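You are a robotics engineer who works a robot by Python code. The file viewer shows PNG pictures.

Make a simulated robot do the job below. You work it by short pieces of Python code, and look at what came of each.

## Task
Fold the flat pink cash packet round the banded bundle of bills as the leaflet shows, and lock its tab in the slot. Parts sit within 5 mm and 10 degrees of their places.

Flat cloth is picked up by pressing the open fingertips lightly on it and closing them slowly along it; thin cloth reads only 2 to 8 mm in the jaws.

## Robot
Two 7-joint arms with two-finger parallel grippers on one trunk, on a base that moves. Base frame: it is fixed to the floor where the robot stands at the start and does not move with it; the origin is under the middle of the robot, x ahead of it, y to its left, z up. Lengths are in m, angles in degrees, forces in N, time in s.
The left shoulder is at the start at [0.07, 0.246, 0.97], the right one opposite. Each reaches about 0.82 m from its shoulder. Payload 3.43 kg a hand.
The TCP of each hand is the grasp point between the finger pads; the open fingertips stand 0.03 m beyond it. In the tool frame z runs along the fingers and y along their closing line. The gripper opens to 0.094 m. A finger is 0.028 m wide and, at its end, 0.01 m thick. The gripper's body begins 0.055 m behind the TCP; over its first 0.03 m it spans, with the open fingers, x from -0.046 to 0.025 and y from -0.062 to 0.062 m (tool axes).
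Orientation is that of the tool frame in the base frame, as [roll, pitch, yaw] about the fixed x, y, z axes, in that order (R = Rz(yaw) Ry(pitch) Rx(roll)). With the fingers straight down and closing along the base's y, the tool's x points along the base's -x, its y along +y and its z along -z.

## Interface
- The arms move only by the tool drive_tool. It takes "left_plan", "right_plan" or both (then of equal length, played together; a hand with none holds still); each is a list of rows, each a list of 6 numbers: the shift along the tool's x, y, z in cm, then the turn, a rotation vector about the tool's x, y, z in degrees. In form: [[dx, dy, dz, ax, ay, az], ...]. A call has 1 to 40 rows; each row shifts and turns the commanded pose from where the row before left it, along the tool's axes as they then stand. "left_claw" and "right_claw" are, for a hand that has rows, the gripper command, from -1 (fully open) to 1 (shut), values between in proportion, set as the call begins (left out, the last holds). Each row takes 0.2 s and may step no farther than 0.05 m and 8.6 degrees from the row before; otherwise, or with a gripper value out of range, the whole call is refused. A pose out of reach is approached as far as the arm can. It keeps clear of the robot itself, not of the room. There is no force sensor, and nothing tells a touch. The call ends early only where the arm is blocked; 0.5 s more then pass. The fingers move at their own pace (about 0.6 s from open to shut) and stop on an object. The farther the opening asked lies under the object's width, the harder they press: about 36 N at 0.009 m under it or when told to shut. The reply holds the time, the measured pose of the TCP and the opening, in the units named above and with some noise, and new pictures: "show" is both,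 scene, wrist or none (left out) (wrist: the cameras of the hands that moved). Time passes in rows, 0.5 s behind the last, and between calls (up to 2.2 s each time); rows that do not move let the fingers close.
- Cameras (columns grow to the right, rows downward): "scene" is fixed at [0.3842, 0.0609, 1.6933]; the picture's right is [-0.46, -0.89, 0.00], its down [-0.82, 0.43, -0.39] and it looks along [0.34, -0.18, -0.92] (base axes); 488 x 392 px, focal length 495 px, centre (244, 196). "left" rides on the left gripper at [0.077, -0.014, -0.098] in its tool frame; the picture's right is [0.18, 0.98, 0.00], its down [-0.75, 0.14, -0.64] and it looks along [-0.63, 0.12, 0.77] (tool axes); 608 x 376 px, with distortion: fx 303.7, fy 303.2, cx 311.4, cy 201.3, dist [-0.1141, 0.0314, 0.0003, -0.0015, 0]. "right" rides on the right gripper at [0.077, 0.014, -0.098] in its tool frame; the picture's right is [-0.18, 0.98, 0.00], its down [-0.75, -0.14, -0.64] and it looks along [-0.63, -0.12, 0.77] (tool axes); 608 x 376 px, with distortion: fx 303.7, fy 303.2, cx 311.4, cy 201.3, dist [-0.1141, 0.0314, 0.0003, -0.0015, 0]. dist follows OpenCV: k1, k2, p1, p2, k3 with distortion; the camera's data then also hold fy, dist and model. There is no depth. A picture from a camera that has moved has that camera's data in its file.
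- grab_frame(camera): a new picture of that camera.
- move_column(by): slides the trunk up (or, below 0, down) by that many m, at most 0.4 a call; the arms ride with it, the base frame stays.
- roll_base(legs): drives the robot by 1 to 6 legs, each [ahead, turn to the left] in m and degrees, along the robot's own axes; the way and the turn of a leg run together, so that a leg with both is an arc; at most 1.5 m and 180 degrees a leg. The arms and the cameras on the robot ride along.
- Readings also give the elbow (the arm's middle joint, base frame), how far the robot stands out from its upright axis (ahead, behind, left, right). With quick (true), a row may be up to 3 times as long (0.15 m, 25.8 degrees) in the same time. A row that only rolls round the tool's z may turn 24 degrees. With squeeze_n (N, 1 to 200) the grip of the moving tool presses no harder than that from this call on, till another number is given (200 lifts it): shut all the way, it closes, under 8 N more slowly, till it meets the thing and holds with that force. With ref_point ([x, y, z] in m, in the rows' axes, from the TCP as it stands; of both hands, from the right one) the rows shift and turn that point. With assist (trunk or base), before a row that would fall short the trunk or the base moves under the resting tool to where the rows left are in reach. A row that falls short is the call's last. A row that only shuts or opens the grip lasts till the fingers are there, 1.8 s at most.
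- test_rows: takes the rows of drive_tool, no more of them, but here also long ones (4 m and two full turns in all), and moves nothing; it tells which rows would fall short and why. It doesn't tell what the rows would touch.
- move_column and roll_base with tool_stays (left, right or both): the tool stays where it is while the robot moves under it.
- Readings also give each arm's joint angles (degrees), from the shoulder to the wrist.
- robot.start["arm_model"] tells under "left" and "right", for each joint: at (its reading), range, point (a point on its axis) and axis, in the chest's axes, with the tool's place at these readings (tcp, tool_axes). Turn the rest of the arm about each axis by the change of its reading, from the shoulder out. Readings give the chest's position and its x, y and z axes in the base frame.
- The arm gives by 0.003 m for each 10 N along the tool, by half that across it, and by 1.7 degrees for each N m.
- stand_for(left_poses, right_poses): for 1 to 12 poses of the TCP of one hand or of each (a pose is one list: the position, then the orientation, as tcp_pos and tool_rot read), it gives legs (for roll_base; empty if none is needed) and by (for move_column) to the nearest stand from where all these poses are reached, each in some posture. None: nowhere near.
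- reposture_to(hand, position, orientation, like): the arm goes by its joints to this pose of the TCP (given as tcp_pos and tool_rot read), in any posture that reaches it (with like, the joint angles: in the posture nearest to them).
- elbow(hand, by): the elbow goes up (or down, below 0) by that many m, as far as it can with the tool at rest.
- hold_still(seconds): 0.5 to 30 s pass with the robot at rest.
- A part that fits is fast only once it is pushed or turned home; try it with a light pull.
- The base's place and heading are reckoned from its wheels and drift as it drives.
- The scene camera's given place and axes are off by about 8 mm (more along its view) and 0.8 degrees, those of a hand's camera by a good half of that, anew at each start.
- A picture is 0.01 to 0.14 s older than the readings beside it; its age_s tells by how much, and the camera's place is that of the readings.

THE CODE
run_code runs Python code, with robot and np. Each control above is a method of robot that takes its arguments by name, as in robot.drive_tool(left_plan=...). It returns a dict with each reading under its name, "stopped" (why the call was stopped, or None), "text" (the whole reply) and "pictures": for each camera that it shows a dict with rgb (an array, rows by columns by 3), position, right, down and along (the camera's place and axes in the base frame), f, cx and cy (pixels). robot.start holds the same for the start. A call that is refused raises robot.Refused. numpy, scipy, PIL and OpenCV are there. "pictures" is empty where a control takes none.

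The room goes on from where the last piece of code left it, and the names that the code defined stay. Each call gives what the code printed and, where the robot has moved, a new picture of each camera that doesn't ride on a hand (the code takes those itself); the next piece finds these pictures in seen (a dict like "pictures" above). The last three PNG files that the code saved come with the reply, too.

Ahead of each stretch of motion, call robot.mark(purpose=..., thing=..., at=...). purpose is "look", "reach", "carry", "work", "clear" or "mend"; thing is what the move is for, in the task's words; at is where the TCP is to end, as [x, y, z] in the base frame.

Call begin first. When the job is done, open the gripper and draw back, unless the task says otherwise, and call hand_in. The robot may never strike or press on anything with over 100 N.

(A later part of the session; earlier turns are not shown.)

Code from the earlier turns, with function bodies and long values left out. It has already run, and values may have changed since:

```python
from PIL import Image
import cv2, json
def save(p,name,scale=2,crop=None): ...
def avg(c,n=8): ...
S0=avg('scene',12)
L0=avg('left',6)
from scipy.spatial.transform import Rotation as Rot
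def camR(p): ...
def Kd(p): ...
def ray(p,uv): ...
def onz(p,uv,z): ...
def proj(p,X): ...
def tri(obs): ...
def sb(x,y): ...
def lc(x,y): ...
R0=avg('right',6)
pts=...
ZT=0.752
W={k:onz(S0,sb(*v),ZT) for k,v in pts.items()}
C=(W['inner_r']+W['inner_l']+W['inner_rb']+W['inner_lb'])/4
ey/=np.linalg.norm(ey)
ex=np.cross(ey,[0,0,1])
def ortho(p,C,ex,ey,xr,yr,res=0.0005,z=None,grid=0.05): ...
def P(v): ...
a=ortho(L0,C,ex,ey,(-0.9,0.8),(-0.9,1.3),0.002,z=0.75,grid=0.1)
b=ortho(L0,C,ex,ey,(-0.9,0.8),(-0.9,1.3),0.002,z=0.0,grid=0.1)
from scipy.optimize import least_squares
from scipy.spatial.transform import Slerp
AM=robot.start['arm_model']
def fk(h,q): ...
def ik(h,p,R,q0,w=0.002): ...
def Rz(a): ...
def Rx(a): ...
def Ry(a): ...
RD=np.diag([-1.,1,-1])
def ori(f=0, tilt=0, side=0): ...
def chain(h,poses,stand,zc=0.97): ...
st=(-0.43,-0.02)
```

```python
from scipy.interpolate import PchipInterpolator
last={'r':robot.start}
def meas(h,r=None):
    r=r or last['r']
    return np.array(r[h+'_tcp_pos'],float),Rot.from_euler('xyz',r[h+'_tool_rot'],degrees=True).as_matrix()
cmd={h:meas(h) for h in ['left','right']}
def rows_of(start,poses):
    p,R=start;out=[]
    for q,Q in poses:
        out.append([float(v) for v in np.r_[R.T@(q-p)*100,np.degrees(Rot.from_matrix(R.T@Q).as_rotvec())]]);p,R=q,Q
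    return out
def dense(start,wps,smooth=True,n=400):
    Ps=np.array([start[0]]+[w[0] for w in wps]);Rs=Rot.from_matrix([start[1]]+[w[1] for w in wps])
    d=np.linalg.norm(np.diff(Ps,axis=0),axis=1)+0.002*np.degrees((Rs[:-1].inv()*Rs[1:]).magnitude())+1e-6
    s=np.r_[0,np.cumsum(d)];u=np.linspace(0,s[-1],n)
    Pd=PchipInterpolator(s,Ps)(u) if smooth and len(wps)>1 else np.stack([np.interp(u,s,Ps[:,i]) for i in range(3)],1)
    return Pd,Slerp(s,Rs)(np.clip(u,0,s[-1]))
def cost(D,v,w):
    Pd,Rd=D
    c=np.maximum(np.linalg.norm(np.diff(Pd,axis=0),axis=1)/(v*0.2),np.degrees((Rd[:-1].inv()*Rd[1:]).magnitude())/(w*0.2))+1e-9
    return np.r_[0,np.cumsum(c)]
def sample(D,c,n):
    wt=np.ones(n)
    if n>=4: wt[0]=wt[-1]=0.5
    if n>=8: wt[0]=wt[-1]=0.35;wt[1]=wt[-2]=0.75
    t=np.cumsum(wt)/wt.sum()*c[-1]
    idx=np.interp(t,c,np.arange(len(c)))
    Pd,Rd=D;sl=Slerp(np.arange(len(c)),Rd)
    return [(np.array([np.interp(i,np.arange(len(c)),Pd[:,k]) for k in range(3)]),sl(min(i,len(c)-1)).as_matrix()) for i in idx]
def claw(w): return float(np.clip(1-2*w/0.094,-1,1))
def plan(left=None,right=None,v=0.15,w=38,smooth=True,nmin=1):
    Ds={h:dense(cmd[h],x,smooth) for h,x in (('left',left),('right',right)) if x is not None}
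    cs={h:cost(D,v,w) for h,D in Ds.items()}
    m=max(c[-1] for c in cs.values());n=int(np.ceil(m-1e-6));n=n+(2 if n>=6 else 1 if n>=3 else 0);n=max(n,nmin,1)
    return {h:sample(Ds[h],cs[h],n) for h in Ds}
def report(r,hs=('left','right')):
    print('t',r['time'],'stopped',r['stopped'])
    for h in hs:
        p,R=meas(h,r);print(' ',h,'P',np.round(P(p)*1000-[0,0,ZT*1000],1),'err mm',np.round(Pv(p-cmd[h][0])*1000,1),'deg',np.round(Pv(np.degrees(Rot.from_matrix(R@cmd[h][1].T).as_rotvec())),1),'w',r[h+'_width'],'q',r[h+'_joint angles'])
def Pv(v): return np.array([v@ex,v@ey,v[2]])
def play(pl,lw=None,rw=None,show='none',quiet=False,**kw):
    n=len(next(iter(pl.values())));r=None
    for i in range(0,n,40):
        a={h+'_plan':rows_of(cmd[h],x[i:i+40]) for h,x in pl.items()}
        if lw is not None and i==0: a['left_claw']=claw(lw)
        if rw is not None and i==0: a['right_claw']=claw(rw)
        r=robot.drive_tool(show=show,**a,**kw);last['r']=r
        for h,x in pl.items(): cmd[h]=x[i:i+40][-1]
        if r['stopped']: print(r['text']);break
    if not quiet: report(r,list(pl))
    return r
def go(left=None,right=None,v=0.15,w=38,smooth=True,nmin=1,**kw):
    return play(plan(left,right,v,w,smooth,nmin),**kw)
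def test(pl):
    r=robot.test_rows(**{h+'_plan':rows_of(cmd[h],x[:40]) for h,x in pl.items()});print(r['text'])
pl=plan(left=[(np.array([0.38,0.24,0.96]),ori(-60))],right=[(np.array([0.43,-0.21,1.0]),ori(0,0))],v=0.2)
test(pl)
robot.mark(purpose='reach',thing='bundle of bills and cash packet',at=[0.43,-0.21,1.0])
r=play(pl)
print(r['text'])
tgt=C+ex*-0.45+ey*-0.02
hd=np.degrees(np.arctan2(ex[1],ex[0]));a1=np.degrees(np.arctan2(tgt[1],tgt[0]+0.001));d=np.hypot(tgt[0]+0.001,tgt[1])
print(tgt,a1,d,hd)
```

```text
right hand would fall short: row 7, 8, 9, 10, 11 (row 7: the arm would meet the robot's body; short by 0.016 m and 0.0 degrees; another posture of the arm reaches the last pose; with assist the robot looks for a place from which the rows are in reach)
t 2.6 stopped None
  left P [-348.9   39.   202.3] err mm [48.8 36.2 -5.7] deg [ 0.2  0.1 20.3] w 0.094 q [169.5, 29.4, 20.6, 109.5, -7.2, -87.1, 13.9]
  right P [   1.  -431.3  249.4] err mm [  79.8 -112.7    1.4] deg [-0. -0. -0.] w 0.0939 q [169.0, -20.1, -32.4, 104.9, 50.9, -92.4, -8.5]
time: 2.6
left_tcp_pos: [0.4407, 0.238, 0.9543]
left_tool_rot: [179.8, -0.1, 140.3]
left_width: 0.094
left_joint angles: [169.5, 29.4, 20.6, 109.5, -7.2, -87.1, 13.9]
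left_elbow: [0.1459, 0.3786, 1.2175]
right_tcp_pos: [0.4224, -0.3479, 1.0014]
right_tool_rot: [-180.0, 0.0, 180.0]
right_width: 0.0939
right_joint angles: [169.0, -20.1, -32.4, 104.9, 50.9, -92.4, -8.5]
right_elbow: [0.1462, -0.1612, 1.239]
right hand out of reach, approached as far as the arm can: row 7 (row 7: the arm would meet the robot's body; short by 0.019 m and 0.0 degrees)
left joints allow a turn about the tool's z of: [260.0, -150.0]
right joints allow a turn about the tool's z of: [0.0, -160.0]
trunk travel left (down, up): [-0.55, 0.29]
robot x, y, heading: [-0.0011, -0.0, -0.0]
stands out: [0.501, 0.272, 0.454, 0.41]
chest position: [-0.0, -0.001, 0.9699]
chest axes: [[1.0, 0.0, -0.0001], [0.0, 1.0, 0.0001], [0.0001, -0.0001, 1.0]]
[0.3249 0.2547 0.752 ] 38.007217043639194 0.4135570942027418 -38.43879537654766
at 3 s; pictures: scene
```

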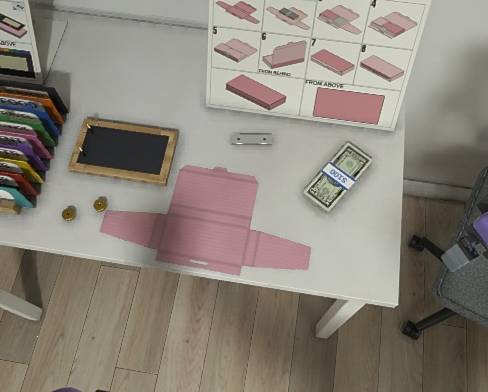

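```python
def sync():
    for h in cmd: cmd[h]=meas(h)
def fwd(legs,s=(-0.0011,0,0)):
    x,y,a=s;a=np.radians(a)
    for d,t in legs:
        t=np.radians(t);c=d if abs(t)<1e-9 else 2*d/t*np.sin(t/2)
        x+=c*np.cos(a+t/2);y+=c*np.sin(a+t/2);a+=t
    return np.array([x,y,np.degrees(a)])
mk=lambda v:[[0.07,v[0]],[v[1],0.0],[0.07,hd-v[0]]]
s=least_squares(lambda v:fwd(mk(v))[:2]-tgt[:2],[45,0.3]);legs=[[float(a),float(b)] for a,b in mk(s.x)];print(legs,fwd(legs))
at=np.r_[tgt[:2],0]+Rz(hd)@meas('right')[0]
robot.mark(purpose='reach',thing='bundle of bills and cash packet',at=[float(v) for v in at])
r=robot.roll_base(legs=legs);last['r']=r;sync()
print(r['text'])
S1=avg('scene',4);L1=avg('left',4);R1=avg('right',4)
save(S1,'a.png',2);save(L1,'b.png',2);save(R1,'c.png',2)
```

```text
[[0.07, 47.89315203930939], [0.2989934361958125, 0.0], [0.07, -86.33194741585706]] [  0.3249   0.2547 -38.4388]
time: 10.8
left_tcp_pos: [0.8145, 0.1559, 0.9567]
left_tool_rot: [180.0, -0.1, 100.1]
left_width: 0.094
left_joint angles: [169.5, 29.2, 20.5, 109.4, -7.0, -87.1, 13.8]
left_elbow: [0.6795, 0.4536, 1.216]
right_tcp_pos: [0.4227, -0.2814, 1.0007]
right_tool_rot: [-180.0, 0.0, 139.8]
right_width: 0.0939
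right_joint angles: [169.1, -20.0, -32.3, 104.9, 50.8, -92.4, -8.4]
right_elbow: [0.3315, 0.0391, 1.2382]
trunk travel left (down, up): [-0.55, 0.29]
robot x, y, heading: [0.3225, 0.2587, -40.4]
stands out: [0.501, 0.272, 0.453, 0.41]
chest position: [0.3244, 0.2585, 0.9701]
chest axes: [[0.7642, -0.645, 0.0001], [0.645, 0.7642, -0.0001], [0.0, 0.0002, 1.0]]
at 11 s; pictures: scene, a.png, b.png, c.png
```

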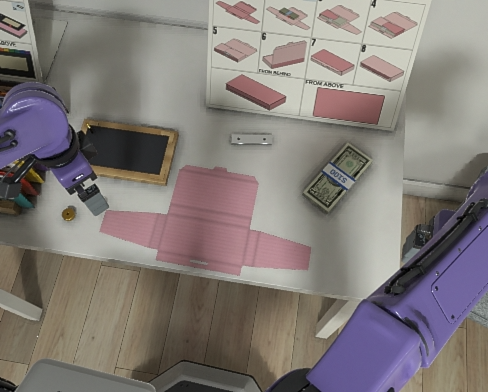

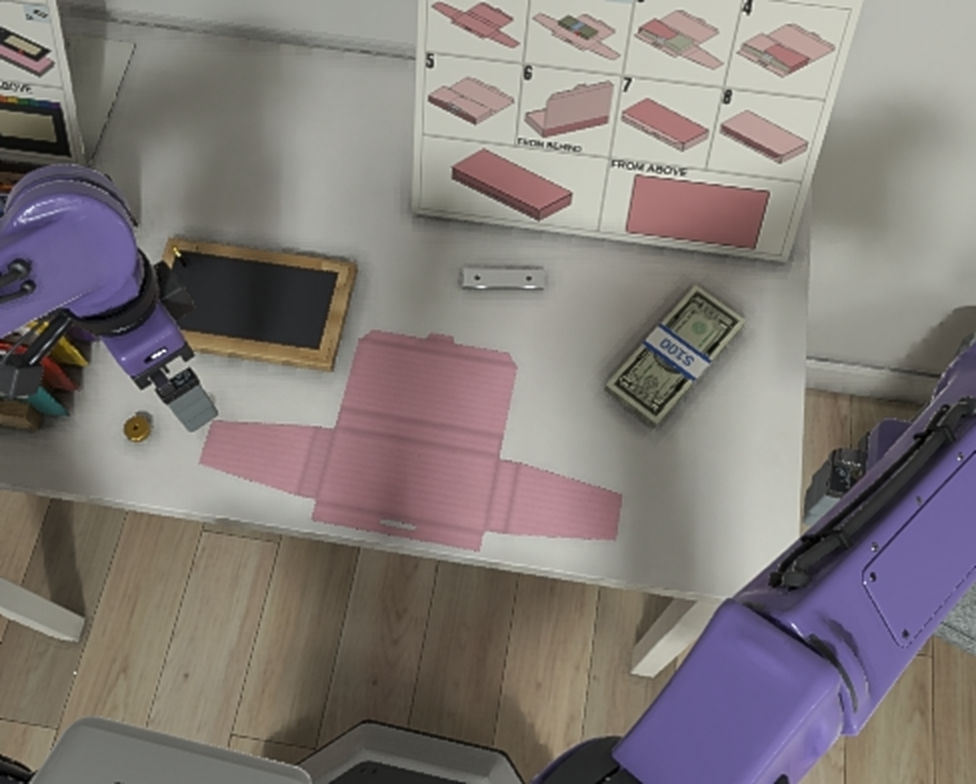

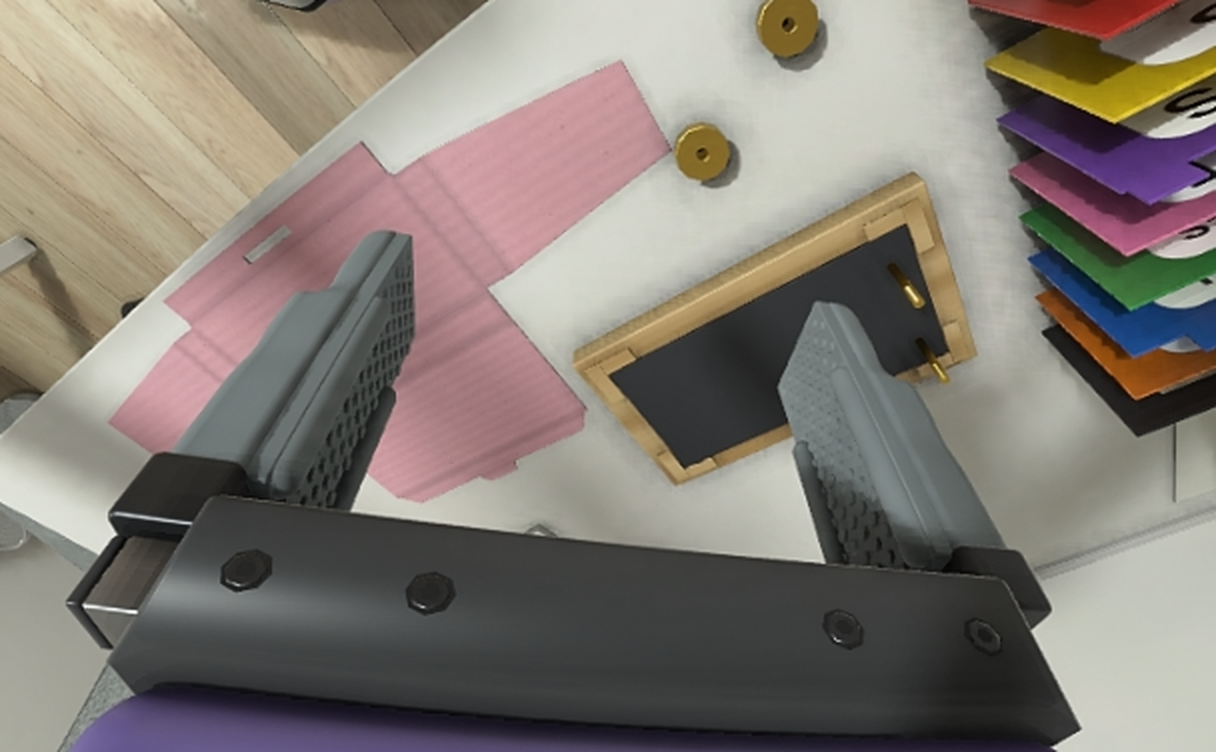

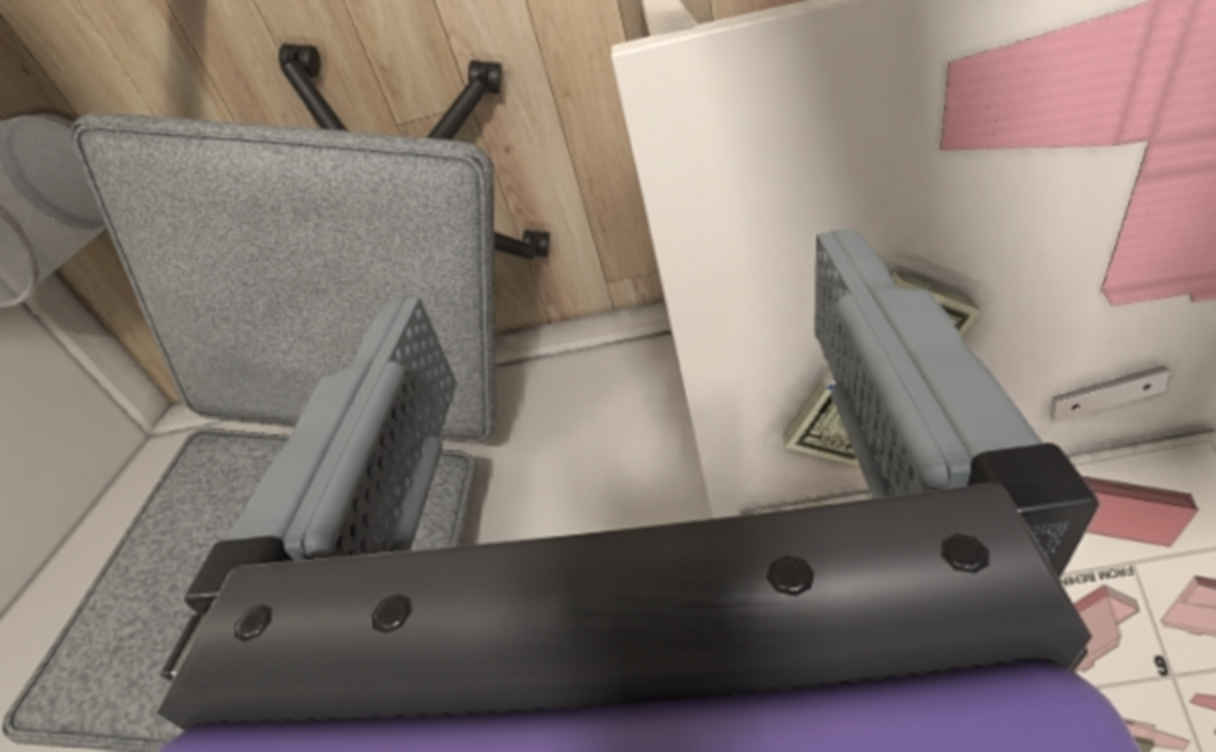

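```python
def Pm(X): return np.round((P(X)-[0,0,ZT])*1000,1)
for nm,a,b in [('6',(263.6,36.3),(580,332)),('box l',(226,86),(598,254)),('hole r',(264,139),(537.5,203)),('rf_b',sb(1327,583),(470.5,74)),('rf_f',sb(1307,720),(473.5,31))]:
    X,e=tri([(S0,a),(R1,b)]);print(nm,Pm(X),e)
for nm,p,b in [('rf_b',R1,(470.5,74)),('rf_f',R1,(473.5,31)),('inner_rb',R1,(572.5,70.5)),('lf_f',L1,(311,29.5)),('lf_b',L1,(335,75)),('front_l',L1,(180.5,70)),('front_r',L1,(81,150))]:
    print(nm,Pm(onz(p,b,ZT)))
print([Pm(onz(S0,u,ZT)) for u in [(206,107),(394,130)]])
print(robot.grab_frame(camera='right').keys())
```

```text
6 [391.8 -47.4 152.2] [0.0008 0.0008]
box l [327.3  18.   59.4] [0.0029 0.0029]
hole r [240.8 -79.5   9.9] [0.0004 0.0004]
rf_b [  19.4 -209.9   10.6] [0.0009 0.0009]
rf_f [ -26.3 -209.9   10.1] [0.0004 0.0004]
rf_b [  22.7 -205.1    0. ]
rf_f [ -24.1 -205.4    0. ]
inner_rb [ 39.5 -81.    0. ]
lf_f [-28.2 220.8   0. ]
lf_b [ 19.  219.8   0. ]
front_l [-64.   93.8   0. ]
front_r [-64.2 -77.3   0. ]
[array([302. ,  62.4,   0. ]), array([ 320.9, -354. ,    0. ])]
dict_keys(['stopped', 'text', 'taken', 'pictures'])
at 11 s; pictures: none, as the robot has not moved
```

```python
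def Wp(x,y,z): return C+ex*x/1000+ey*y/1000+np.array([0,0,z/1000])
def Wo(f=0,tilt=0,side=0): return ori(np.degrees(np.arctan2(ex[1],ex[0]))+f,tilt,side)
CAM={}
for h,p in (('left',L1),('right',R1)):
    t,R=meas(h);CAM[h]=(R.T@(p['position']-t),R.T@camR(p));print(CAM[h])
def vcam(h,t,R):
    p=dict(L1);p['position']=t+R@CAM[h][0];M=R@CAM[h][1];p['right'],p['down'],p['along']=M.T;return p
# leaflet plane
A0=onz(S0,(206,107),ZT);A1=onz(S0,(394,130),ZT);A2=Wp(391.8,-47.4,152.2)
nL=np.cross(A1-A0,A2-A0);nL/=np.linalg.norm(nL)
def render_leaf(p):
    uu,vv=np.meshgrid(np.arange(608.),np.arange(376.));K,d=Kd(p)
    xy=cv2.undistortPoints(np.stack([uu,vv],-1).reshape(-1,1,2),K,d).reshape(-1,2)
    v=np.c_[xy,np.ones(len(xy))]@camR(p).T;X=p['position']+v*(((A0-p['position'])@nL)/(v@nL))[:,None]
    uv=proj(S0,X).reshape(376,608,2).astype(np.float32);return cv2.remap(S0['rgb'],uv[...,0],uv[...,1],cv2.INTER_LINEAR)
mask=np.zeros((376,608),np.uint8)
cv2.fillPoly(mask,[np.array([(80,376),(95,290),(162,187),(207,148),(228,190),(205,275),(440,247),(408,165),(408,116),(430,116),(470,147),(548,240),(545,325),(608,376)])],1)
def chestT(r=None):
    r=r or last['r'];return np.array(r['chest position']),np.array(r['chest axes']).T
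def ikW(h,p,R,q0):
    c,A=chestT();return ik(h,A.T@(p-c),A.T@R,np.array(q0,float))
def fkW(h,q):
    c,A=chestT();p,R,pts=fk(h,q);return c+A@p,A@R,c+pts@A.T
ims=[]
for t,R in [(Wp(250,-120,230),Wo(0,55)),(Wp(255,-130,235),Wo(-10,62)),(Wp(240,-170,230),Wo(-5,55)),(Wp(250,-150,260),Wo(0,50))]:
    im=render_leaf(vcam('right',t,R));im[mask>0]//=3;ims.append(im)
    print(ikW('right',t,R,[140,30,30,100,-50,-40,70]))
Image.fromarray(np.vstack([np.hstack(ims[:2]),np.hstack(ims[2:])])).save('a.png')
```

```text
(array([ 0.076 , -0.0143, -0.096 ]), array([[ 0.1865, -0.7522, -0.632 ],
       [ 0.9825,  0.1427,  0.1201],
       [-0.0002, -0.6433,  0.7656]]))
(array([ 0.0756,  0.0145, -0.0992]), array([[-0.1841, -0.7521, -0.6328],
       [ 0.9829, -0.1407, -0.1188],
       [ 0.0003, -0.6438,  0.7652]]))
(array([141.731 ,   3.0767,  30.8972,  78.9216, -68.0096, -34.9071,  78.0334]), np.float64(0.0007884246399679393))
(array([143.2275,  -3.6222,  26.1044,  79.4903, -78.5181, -39.0395, 101.6532]), np.float64(0.0017711587310381565))
(array([145.3044,   6.8069,  27.4821,  84.6007, -71.6155, -35.5107,  83.4522]), np.float64(0.0011138801848740649))
(array([140.7127,   9.9812,  36.46  ,  74.3173, -56.0244, -44.897 ,  63.6095]), np.float64(0.0006308502723633447))
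at 11 s; pictures: a.png
```

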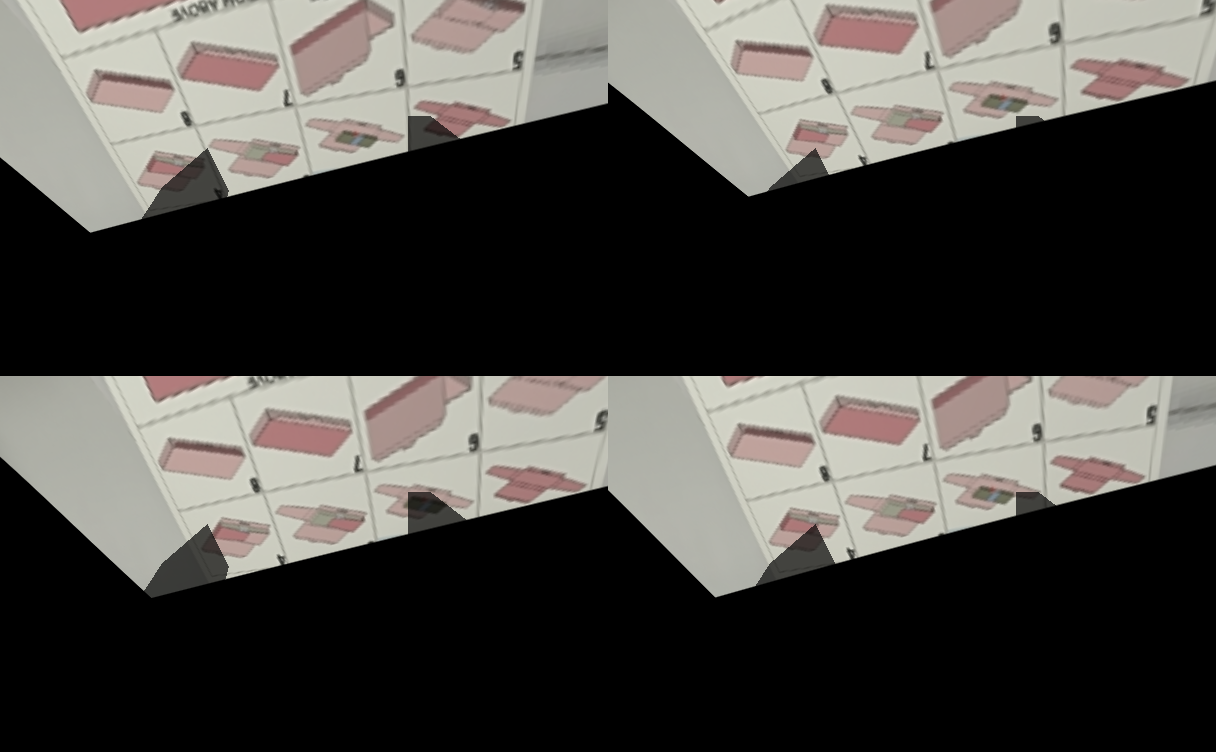

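```python
ims=[]
for t,R in [(Wp(250,-120,160),Wo(0,45)),(Wp(255,-110,150),Wo(-5,50)),(Wp(240,-130,170),Wo(-5,42)),(Wp(250,-110,170),Wo(-10,38))]:
    im=render_leaf(vcam('right',t,R));im[mask>0]//=3;ims.append(im)
    print(ikW('right',t,R,[140,30,30,100,-50,-40,70]))
Image.fromarray(np.vstack([np.hstack(ims[:2]),np.hstack(ims[2:])])).save('a.png')
ps=[robot.grab_frame(camera='left')['pictures']['left'] for i in range(8)]
print(np.array([p['position'] for p in ps]));print(np.array([p['along'] for p in ps]))
```

```text
(array([133.2726,   4.0098,  33.3073,  74.9772, -59.7232, -39.787 ,  70.2179]), np.float64(0.0005201316496130123))
(array([134.2093,  -3.3246,  27.5764,  75.4427, -67.1107, -36.2158,  85.9468]), np.float64(0.000984748070932948))
(array([134.8807,   4.1287,  33.7644,  74.7023, -54.063 , -46.6244,  72.472 ]), np.float64(0.0006775613064676746))
(array([129.8259,  -0.8159,  35.9534,  63.2361, -45.0396, -57.2212,  73.3483]), np.float64(0.0014822292615805455))
[[0.7871 0.228  1.0528]
 [0.7871 0.228  1.0528]
 [0.7871 0.228  1.0528]
 [0.7871 0.228  1.0528]
 [0.7871 0.228  1.0528]
 [0.7871 0.228  1.0528]
 [0.7871 0.228  1.0528]
 [0.7871 0.228  1.0528]]
[[ 0.2288 -0.5998 -0.7667]
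 [ 0.2288 -0.5998 -0.7667]
 [ 0.2288 -0.5998 -0.7667]
 [ 0.2288 -0.5998 -0.7667]
 [ 0.2288 -0.5998 -0.7667]
 [ 0.2288 -0.5998 -0.7667]
 [ 0.2288 -0.5998 -0.7667]
 [ 0.2288 -0.5998 -0.7667]]
at 11 s; pictures: a.png
```

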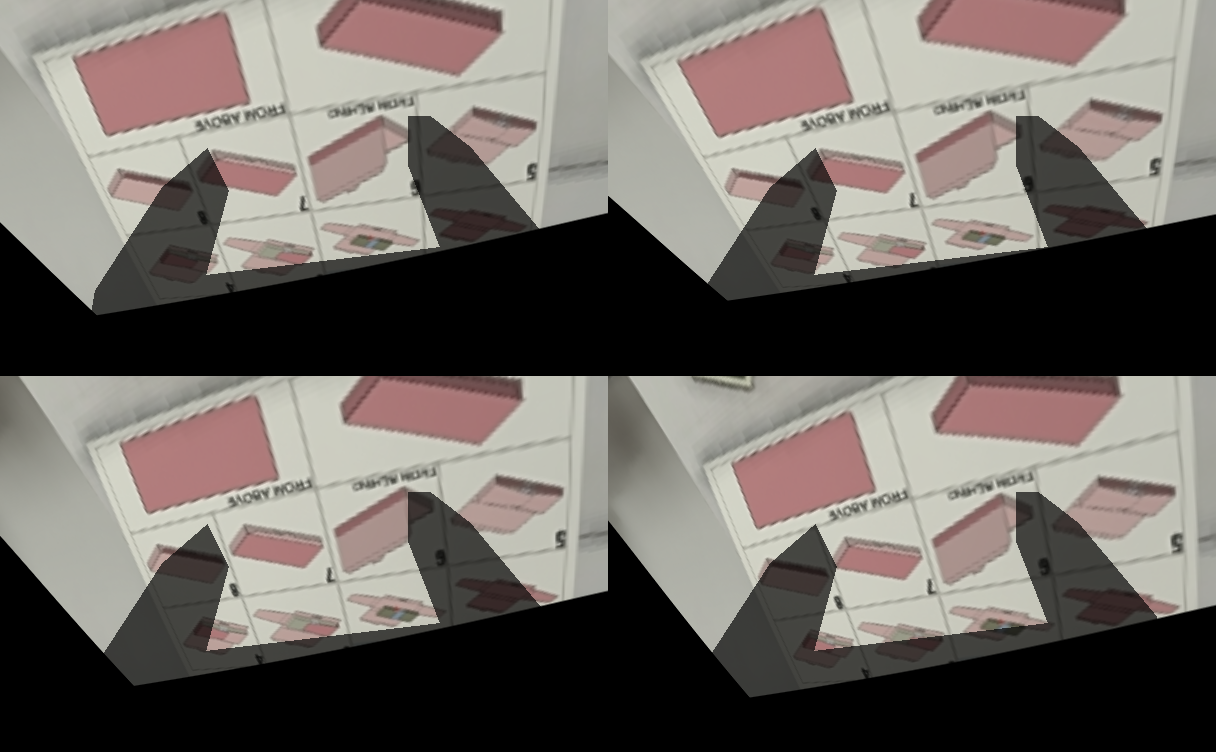

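```python
t,R=Wp(235,-165,135),Wo(0,43)
im=render_leaf(vcam('right',t,R));im[mask>0]//=3;Image.fromarray(im).save('a.png')
q1,e=ikW('right',t,R,[130,25,45,85,-55,-45,60]);print(q1,e)
q0=np.array(last['r']['right_joint angles'])
for s in np.linspace(0,1,11):
    p,Rr,pts=fkW('right',q0+(q1-q0)*s);print(round(s,1),Pm(p+Rr[:,2]*0.03),Pm(pts[3]),Pv(Rr[:,2]))
```

```text
[131.7667  14.618   36.7136  82.5757 -70.3446 -41.5253  73.2986] 0.0008552545002134892
0.0 [ -40.4 -377.7  219.7] [-310.9 -183.6  486. ] [ 0.001  -0.0003 -1.    ]
0.1 [ -26.6 -381.8  188.3] [-291.4 -198.1  483.5] [-0.0956 -0.1156 -0.9887]
0.2 [  -6.6 -382.2  160.8] [-272.6 -212.6  479.1] [-0.1341 -0.2282 -0.9643]
0.3 [  19.7 -376.8  136.3] [-254.5 -227.   472.8] [-0.1153 -0.3236 -0.9392]
0.4 [  51.4 -363.9  114.5] [-237.5 -241.4  464.7] [-0.0473 -0.3886 -0.9202]
0.5 [  86.7 -342.5   96.1] [-221.6 -255.8  455.2] [ 0.0576 -0.4139 -0.9085]
0.6 [ 123.7 -313.1   82.7] [-207.  -270.1  444.3] [ 0.1851 -0.3953 -0.8997]
0.7 [ 160.2 -277.5   76.3] [-193.9 -284.6  432.1] [ 0.3212 -0.335  -0.8858]
0.8 [ 195.  -238.4   78.7] [-182.3 -299.   419. ] [ 0.4545 -0.2407 -0.8576]
0.9 [ 226.9 -199.6   90.9] [-172.3 -313.6  404.9] [ 0.5766 -0.1244 -0.8076]
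1.0 [ 255.5 -165.   113. ] [-164.  -328.2  390.2] [ 0.682  -0.     -0.7314]
at 11 s; pictures: a.png
```

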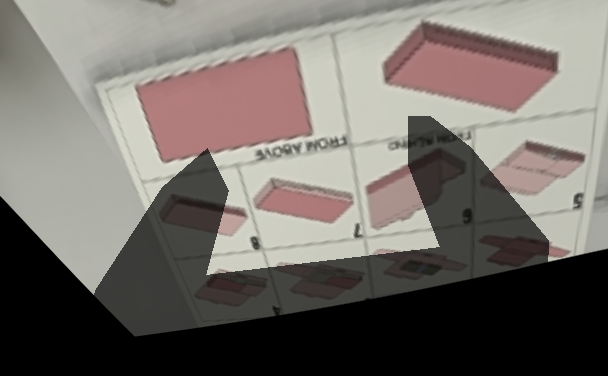

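```python
def eul(R): return [float(v) for v in Rot.from_matrix(R).as_euler('xyz',degrees=True)]
def fl(v): return [float(x) for x in v]
t,R=Wp(238,-160,145),Wo(0,43)
robot.mark(purpose='look',thing='leaflet',at=fl(t))
r=robot.reposture_to(hand='right',position=fl(t),orientation=eul(R),like=fl(q1));last['r']=r;cmd['right']=(t,R)
report(r);print(r['text'])
R2=avg('right',10)
def saver(p,name,scale=2,crop=None):
    im=Image.fromarray(p['rgb'])
    if crop: im=im.crop(crop)
    im.resize((int(im.width*scale),int(im.height*scale)),Image.LANCZOS).rotate(180).save(name)
saver(R2,'a.png',2.4);saver(R2,'b.png',6,(350,0,590,120));saver(R2,'c.png',6,(200,120,440,280))
```

```text
t 13.5 stopped None
  left P [ -5.  207.3 204.5] err mm [ 0.1  0.2 -0.2] deg [0.1 0.1 0. ] w 0.094 q [169.4, 29.2, 20.5, 109.5, -7.1, -87.0, 13.8]
  right P [ 237.4 -158.9  144.6] err mm [-0.6  1.1 -0.4] deg [ 0.   0.2 -0.2] w 0.0939 q [133.7, 11.2, 33.9, 80.8, -64.2, -40.1, 70.3]
time: 13.5
left_tcp_pos: [0.8147, 0.156, 0.9565]
left_tool_rot: [180.0, -0.2, 100.1]
left_width: 0.094
left_joint angles: [169.4, 29.2, 20.5, 109.5, -7.1, -87.0, 13.8]
left_elbow: [0.6799, 0.4548, 1.2177]
right_tcp_pos: [0.7769, -0.2815, 0.8966]
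right_tool_rot: [180.0, 42.8, 141.4]
right_width: 0.0939
right_joint angles: [133.7, 11.2, 33.9, 80.8, -64.2, -40.1, 70.3]
right_elbow: [0.363, -0.149, 1.1503]
trunk travel left (down, up): [-0.55, 0.29]
robot x, y, heading: [0.3225, 0.2587, -40.3]
stands out: [0.727, 0.272, 0.453, 0.36]
chest position: [0.3245, 0.2572, 0.9711]
chest axes: [[0.7645, -0.6446, 0.0], [0.6446, 0.7645, -0.0001], [0.0001, 0.0001, 1.0]]
at 14 s; pictures: scene, a.png, b.png, c.png
```

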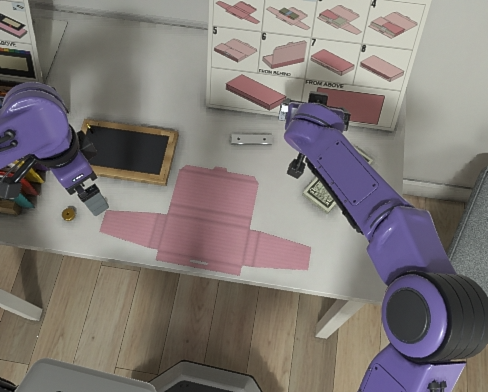

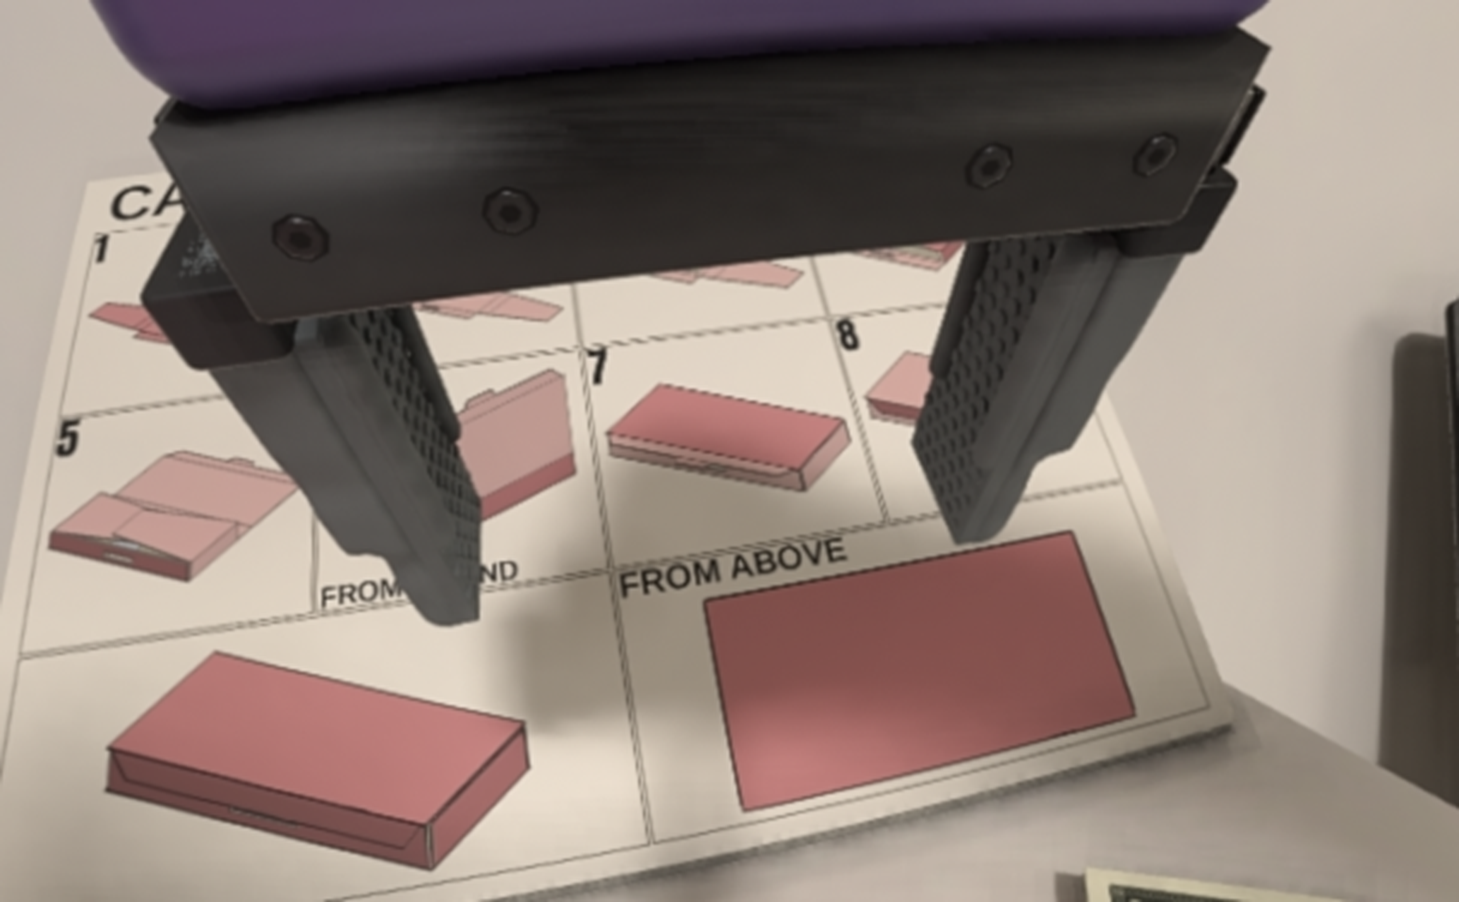

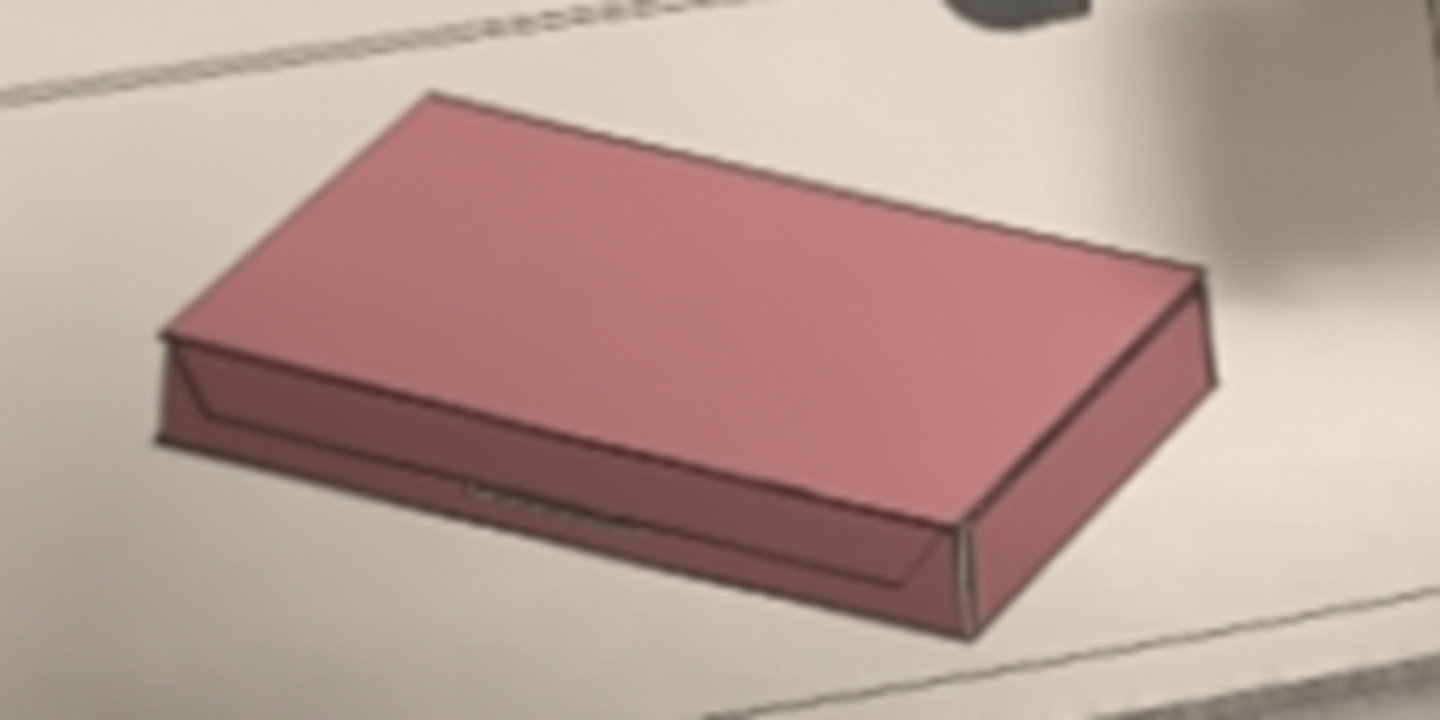

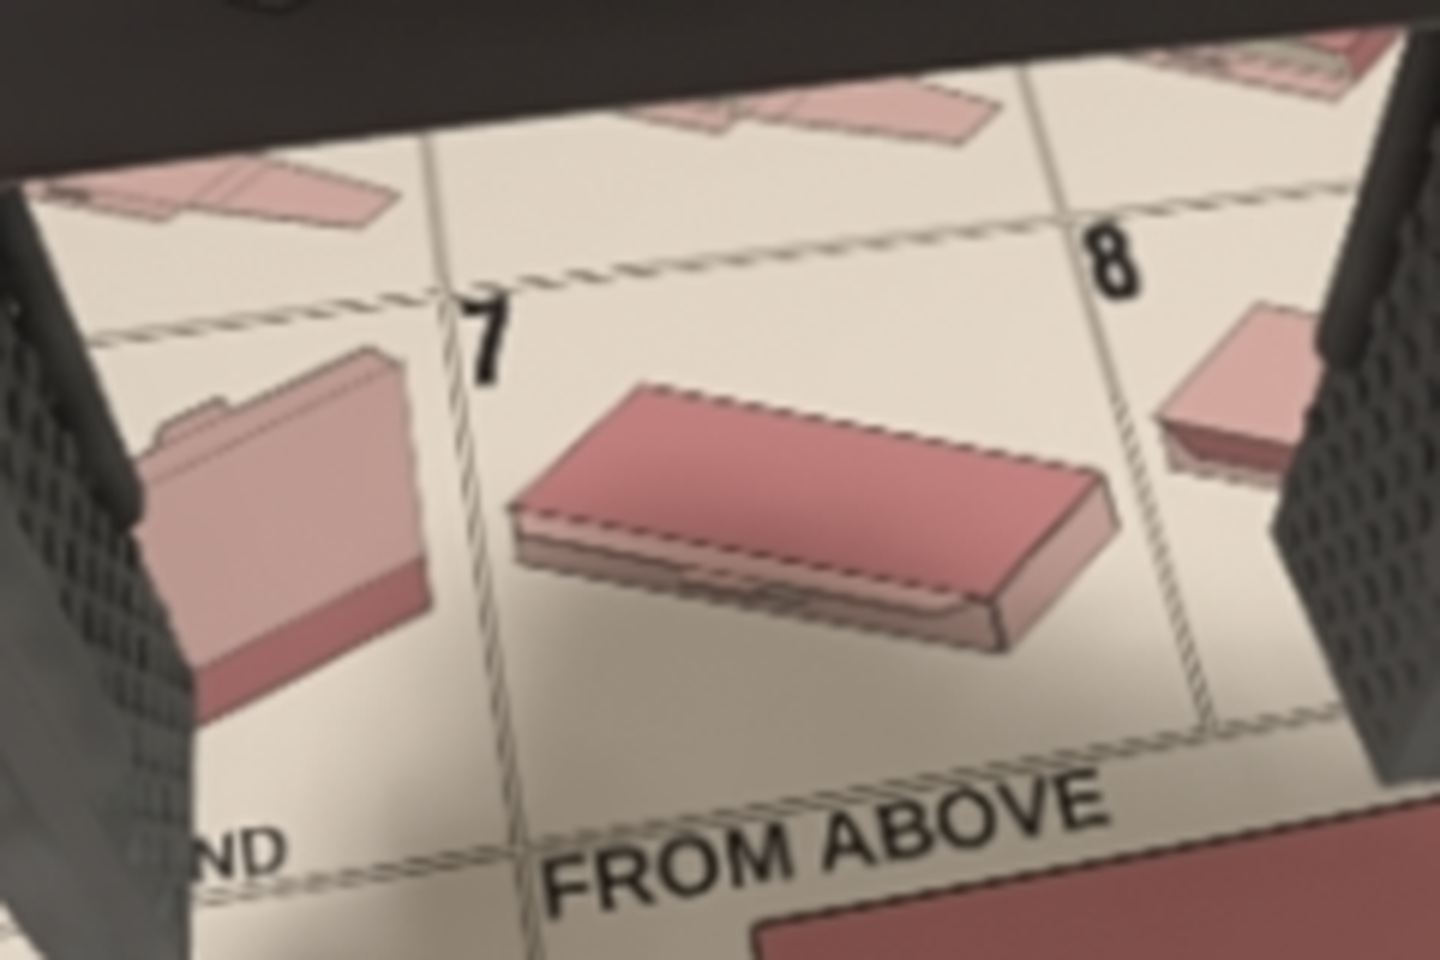

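```python
save(S0,'a.png',10,(295,130,385,220));save(R1,'b.png',6,(380,100,520,260));save(R2,'c.png',6,(0,0,200,60))
```

```text
at 14 s; pictures: a.png, b.png, c.png
```

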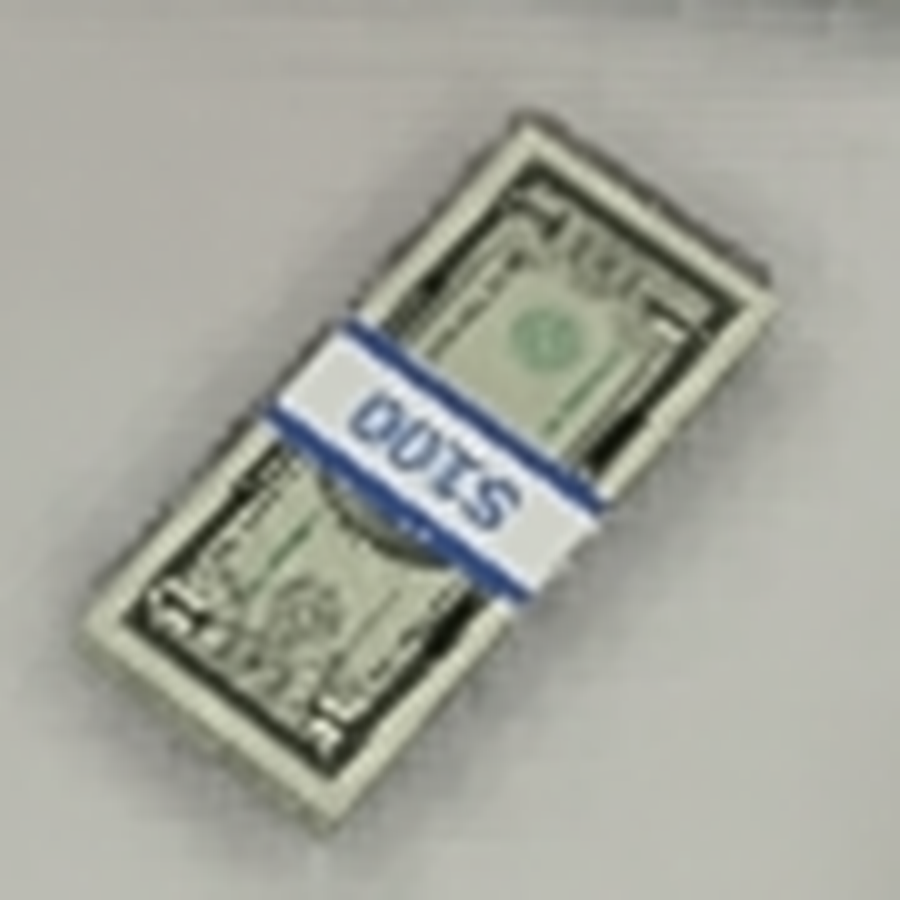

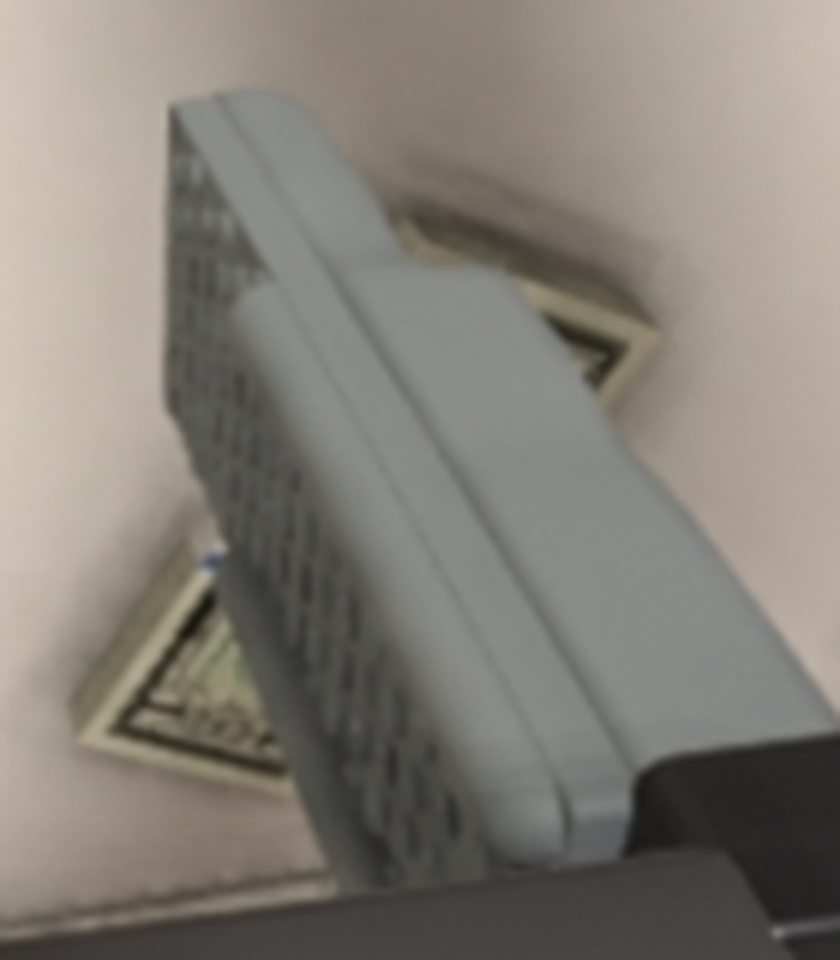

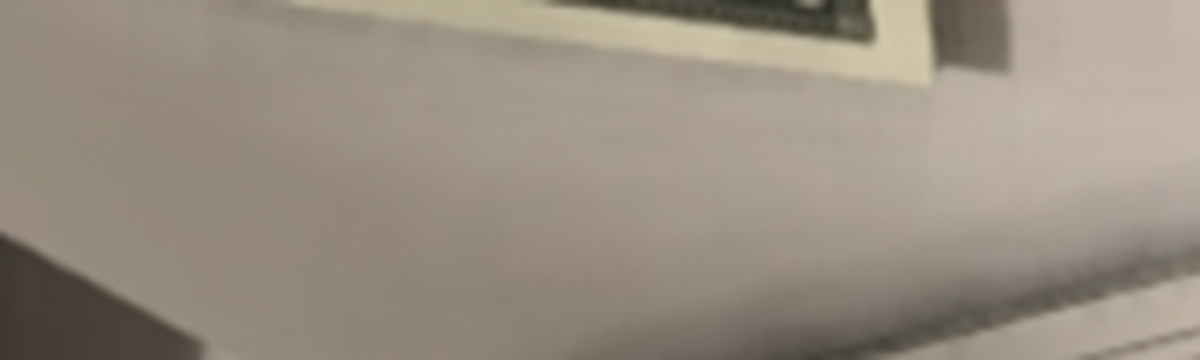

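```python
cs=[onz(S0,(295+x/10-.5,130+y/10-.5),ZT+0.016) for x,y in [(85,622),(330,808),(778,298),(530,122)]]
for c in cs: print(Pm(c))
Bc=np.mean(cs,0);Bd=(cs[2]+cs[3]-cs[0]-cs[1]);print(np.linalg.norm(Bd)/2,np.linalg.norm(cs[0]-cs[1]));Bd/=np.linalg.norm(Bd)
Bf=np.degrees(np.arctan2(Bd@ey,Bd@ex));print(Pm(Bc),Bf)
print(Pm(onz(R1,(380+657/6-.5,100+335/6-.5),ZT+.016)),Pm(onz(R1,(380+80/6-.5,100+740/6-.5),ZT+.016)),Pm(onz(R2,(935/6-.5,88/6-.5),ZT+.016)))
def play(pl,lw=None,rw=None,show='none',quiet=False,check=True,**kw):
    n=len(next(iter(pl.values())));r=None
    for i in range(0,n,40):
        a={h+'_plan':rows_of(cmd[h],x[i:i+40]) for h,x in pl.items()}
        if check:
            tx=robot.test_rows(**a)['text']
            if 'would fall short' in tx: raise RuntimeError(tx)
        if lw is not None and i==0: a['left_claw']=claw(lw)
        if rw is not None and i==0: a['right_claw']=claw(rw)
        r=robot.drive_tool(show=show,**a,**kw);last['r']=r
        for h,x in pl.items(): cmd[h]=x[i:i+40][-1]
        if r['stopped'] or 'out of reach' in r['text']:
            print(r['text']);report(r,list(pl));raise RuntimeError('stopped short')
    if not quiet: report(r,list(pl))
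    return r
Rg=Wo(Bf,20)
tg=Bc-Bd*0.04+Wp(0,5,0)-C;tg[2]=ZT+0.008   # fingertip centre at the grasp
pre=tg-Rg[:,2]*0.03-Rg[:,2]*0.075
pl=plan(right=[(pre,Rg)],v=0.15);test(pl);print(Pm(pre))
robot.mark(purpose='reach',thing='bundle of bills',at=fl(tg-Rg[:,2]*0.03))
r=play(pl)
R3=avg('right',6);saver(R3,'a.png',2.4)
```

```text
[ 131.2 -178.5   16. ]
[ 100.1 -232.5   16. ]
[ 231.4 -310.6   16. ]
[ 263.5 -255.2   16. ]
0.15284792845117387 0.06224675932942923
[ 181.6 -244.2   16. ] -30.42264502256824
[ 130.2 -176.7   16. ] [ 226.5 -309.3   16. ] [ 260.9 -242.5   16. ]
every row is in reach
[ 116.1 -200.8  106.7]
t 15.2 stopped None
  right P [ 116.8 -201.6  107.1] err mm [ 0.6 -0.8  0.4] deg [-0.1 -0.3 -0. ] w 0.0939 q [143.2, 12.9, 29.6, 95.4, -37.9, -61.9, 93.8]
at 15 s; pictures: scene, a.png
```

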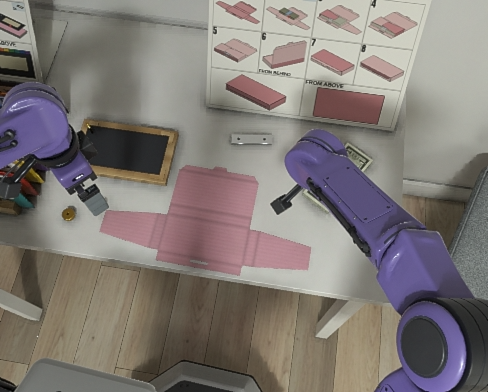

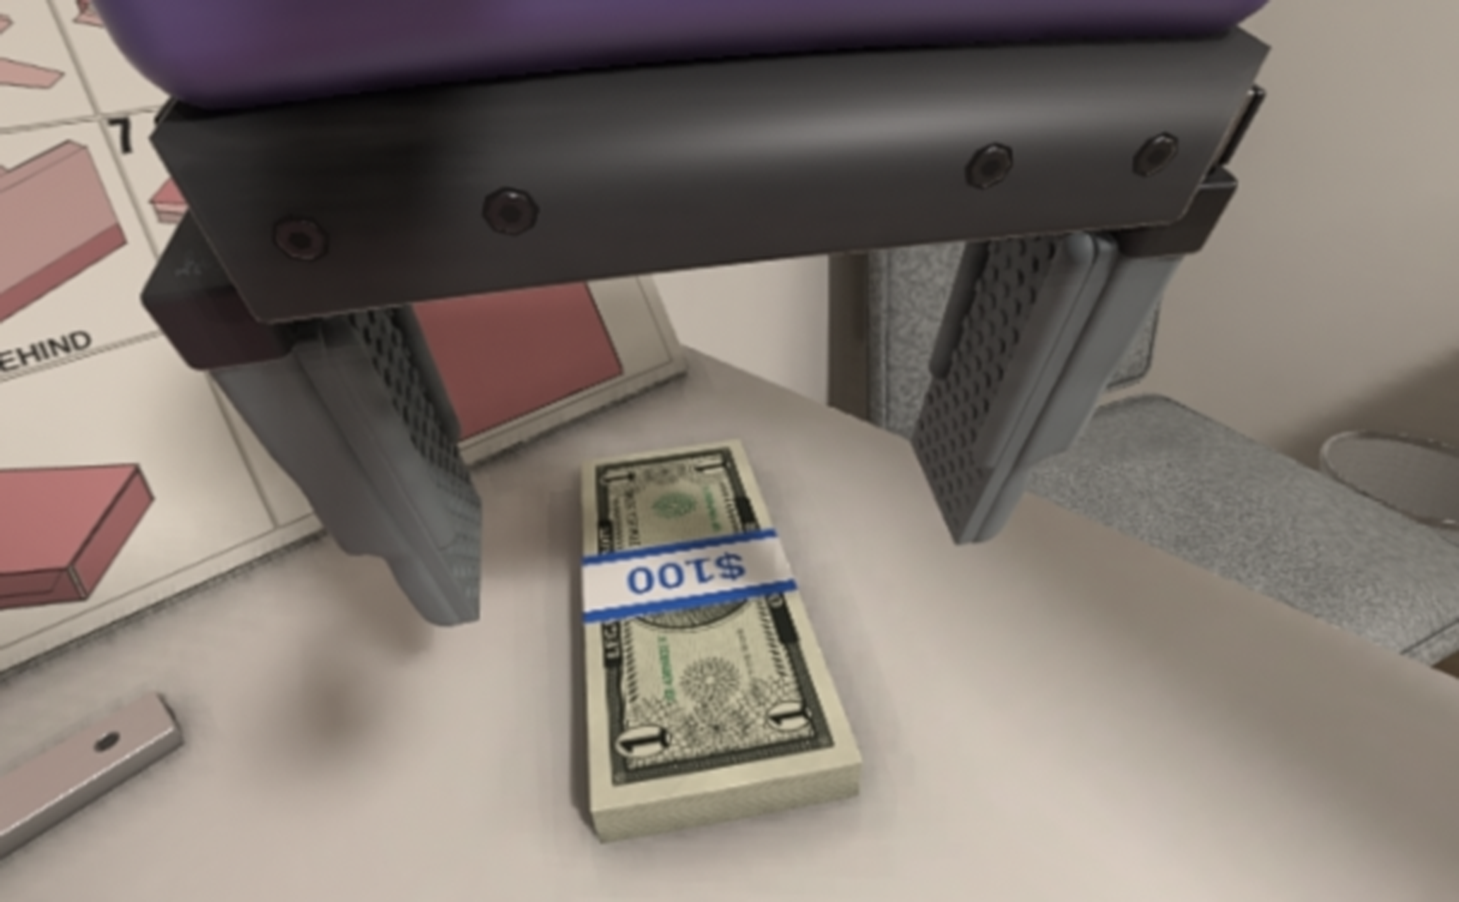

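```python
def nomcam(h):
    s=1 if h=='left' else -1
    p=robot.start and (L0 if h=='left' else R0)
    t,R=meas(h,robot.start)
    return np.array([0.077,-0.014*s,-0.098]),R.T@camR(p),R.T@(p['position']-t)
for h in ('left','right'): print(nomcam(h))
def zoom(p,box,s=10,marks=None):
    x0,y0,x1,y1=box
    im=np.array(Image.fromarray(p['rgb']).crop(box).resize(((x1-x0)*s,(y1-y0)*s),Image.BICUBIC))
    if marks is not None:
        for u,v in marks: cv2.drawMarker(im,(int((u+.5-x0)*s),int((v+.5-y0)*s)),(255,0,0),cv2.MARKER_CROSS,12,1)
    return im
tips=np.array([[sx*0.014,sy*0.047,0.03] for sy in(-1,1) for sx in (1,-1)])
out=[]
for h,p,bx in (('left',L1,[(165,105,235,205),(370,120,440,220)]),('right',R3,[(175,120,245,220),(385,105,455,205)])):
    _,M,t=nomcam(h);q=dict(p);q['position']=t;q['right'],q['down'],q['along']=M.T
    uv=proj(q,tips);print(h,uv)
    out.append(np.hstack([zoom(p,b,9,uv) for b in bx]))
Image.fromarray(out[0]).save('a.png');Image.fromarray(out[1]).save('b.png')
Image.fromarray(zoom(R3,(235,15,375,205),6)).save('c.png')
```

```text
(array([ 0.077, -0.014, -0.098]), array([[ 0.1834, -0.7526, -0.6325],
       [ 0.983 ,  0.1408,  0.1175],
       [ 0.0006, -0.6433,  0.7656]]), array([ 0.0776, -0.0165, -0.0966]))
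(array([ 0.077,  0.014, -0.098]), array([[-0.1839, -0.7536, -0.631 ],
       [ 0.9829, -0.1409, -0.1181],
       [ 0.0001, -0.642 ,  0.7667]]), array([ 0.0752,  0.0148, -0.0991]))
left [[218.5324 116.9046]
 [218.6124 167.9984]
 [416.2337 150.5636]
 [396.0723 194.7095]]
right [[209.2758 143.5551]
 [229.1886 188.4484]
 [406.5307 109.8423]
 [406.3612 161.4555]]
at 15 s; pictures: a.png, b.png, c.png
```

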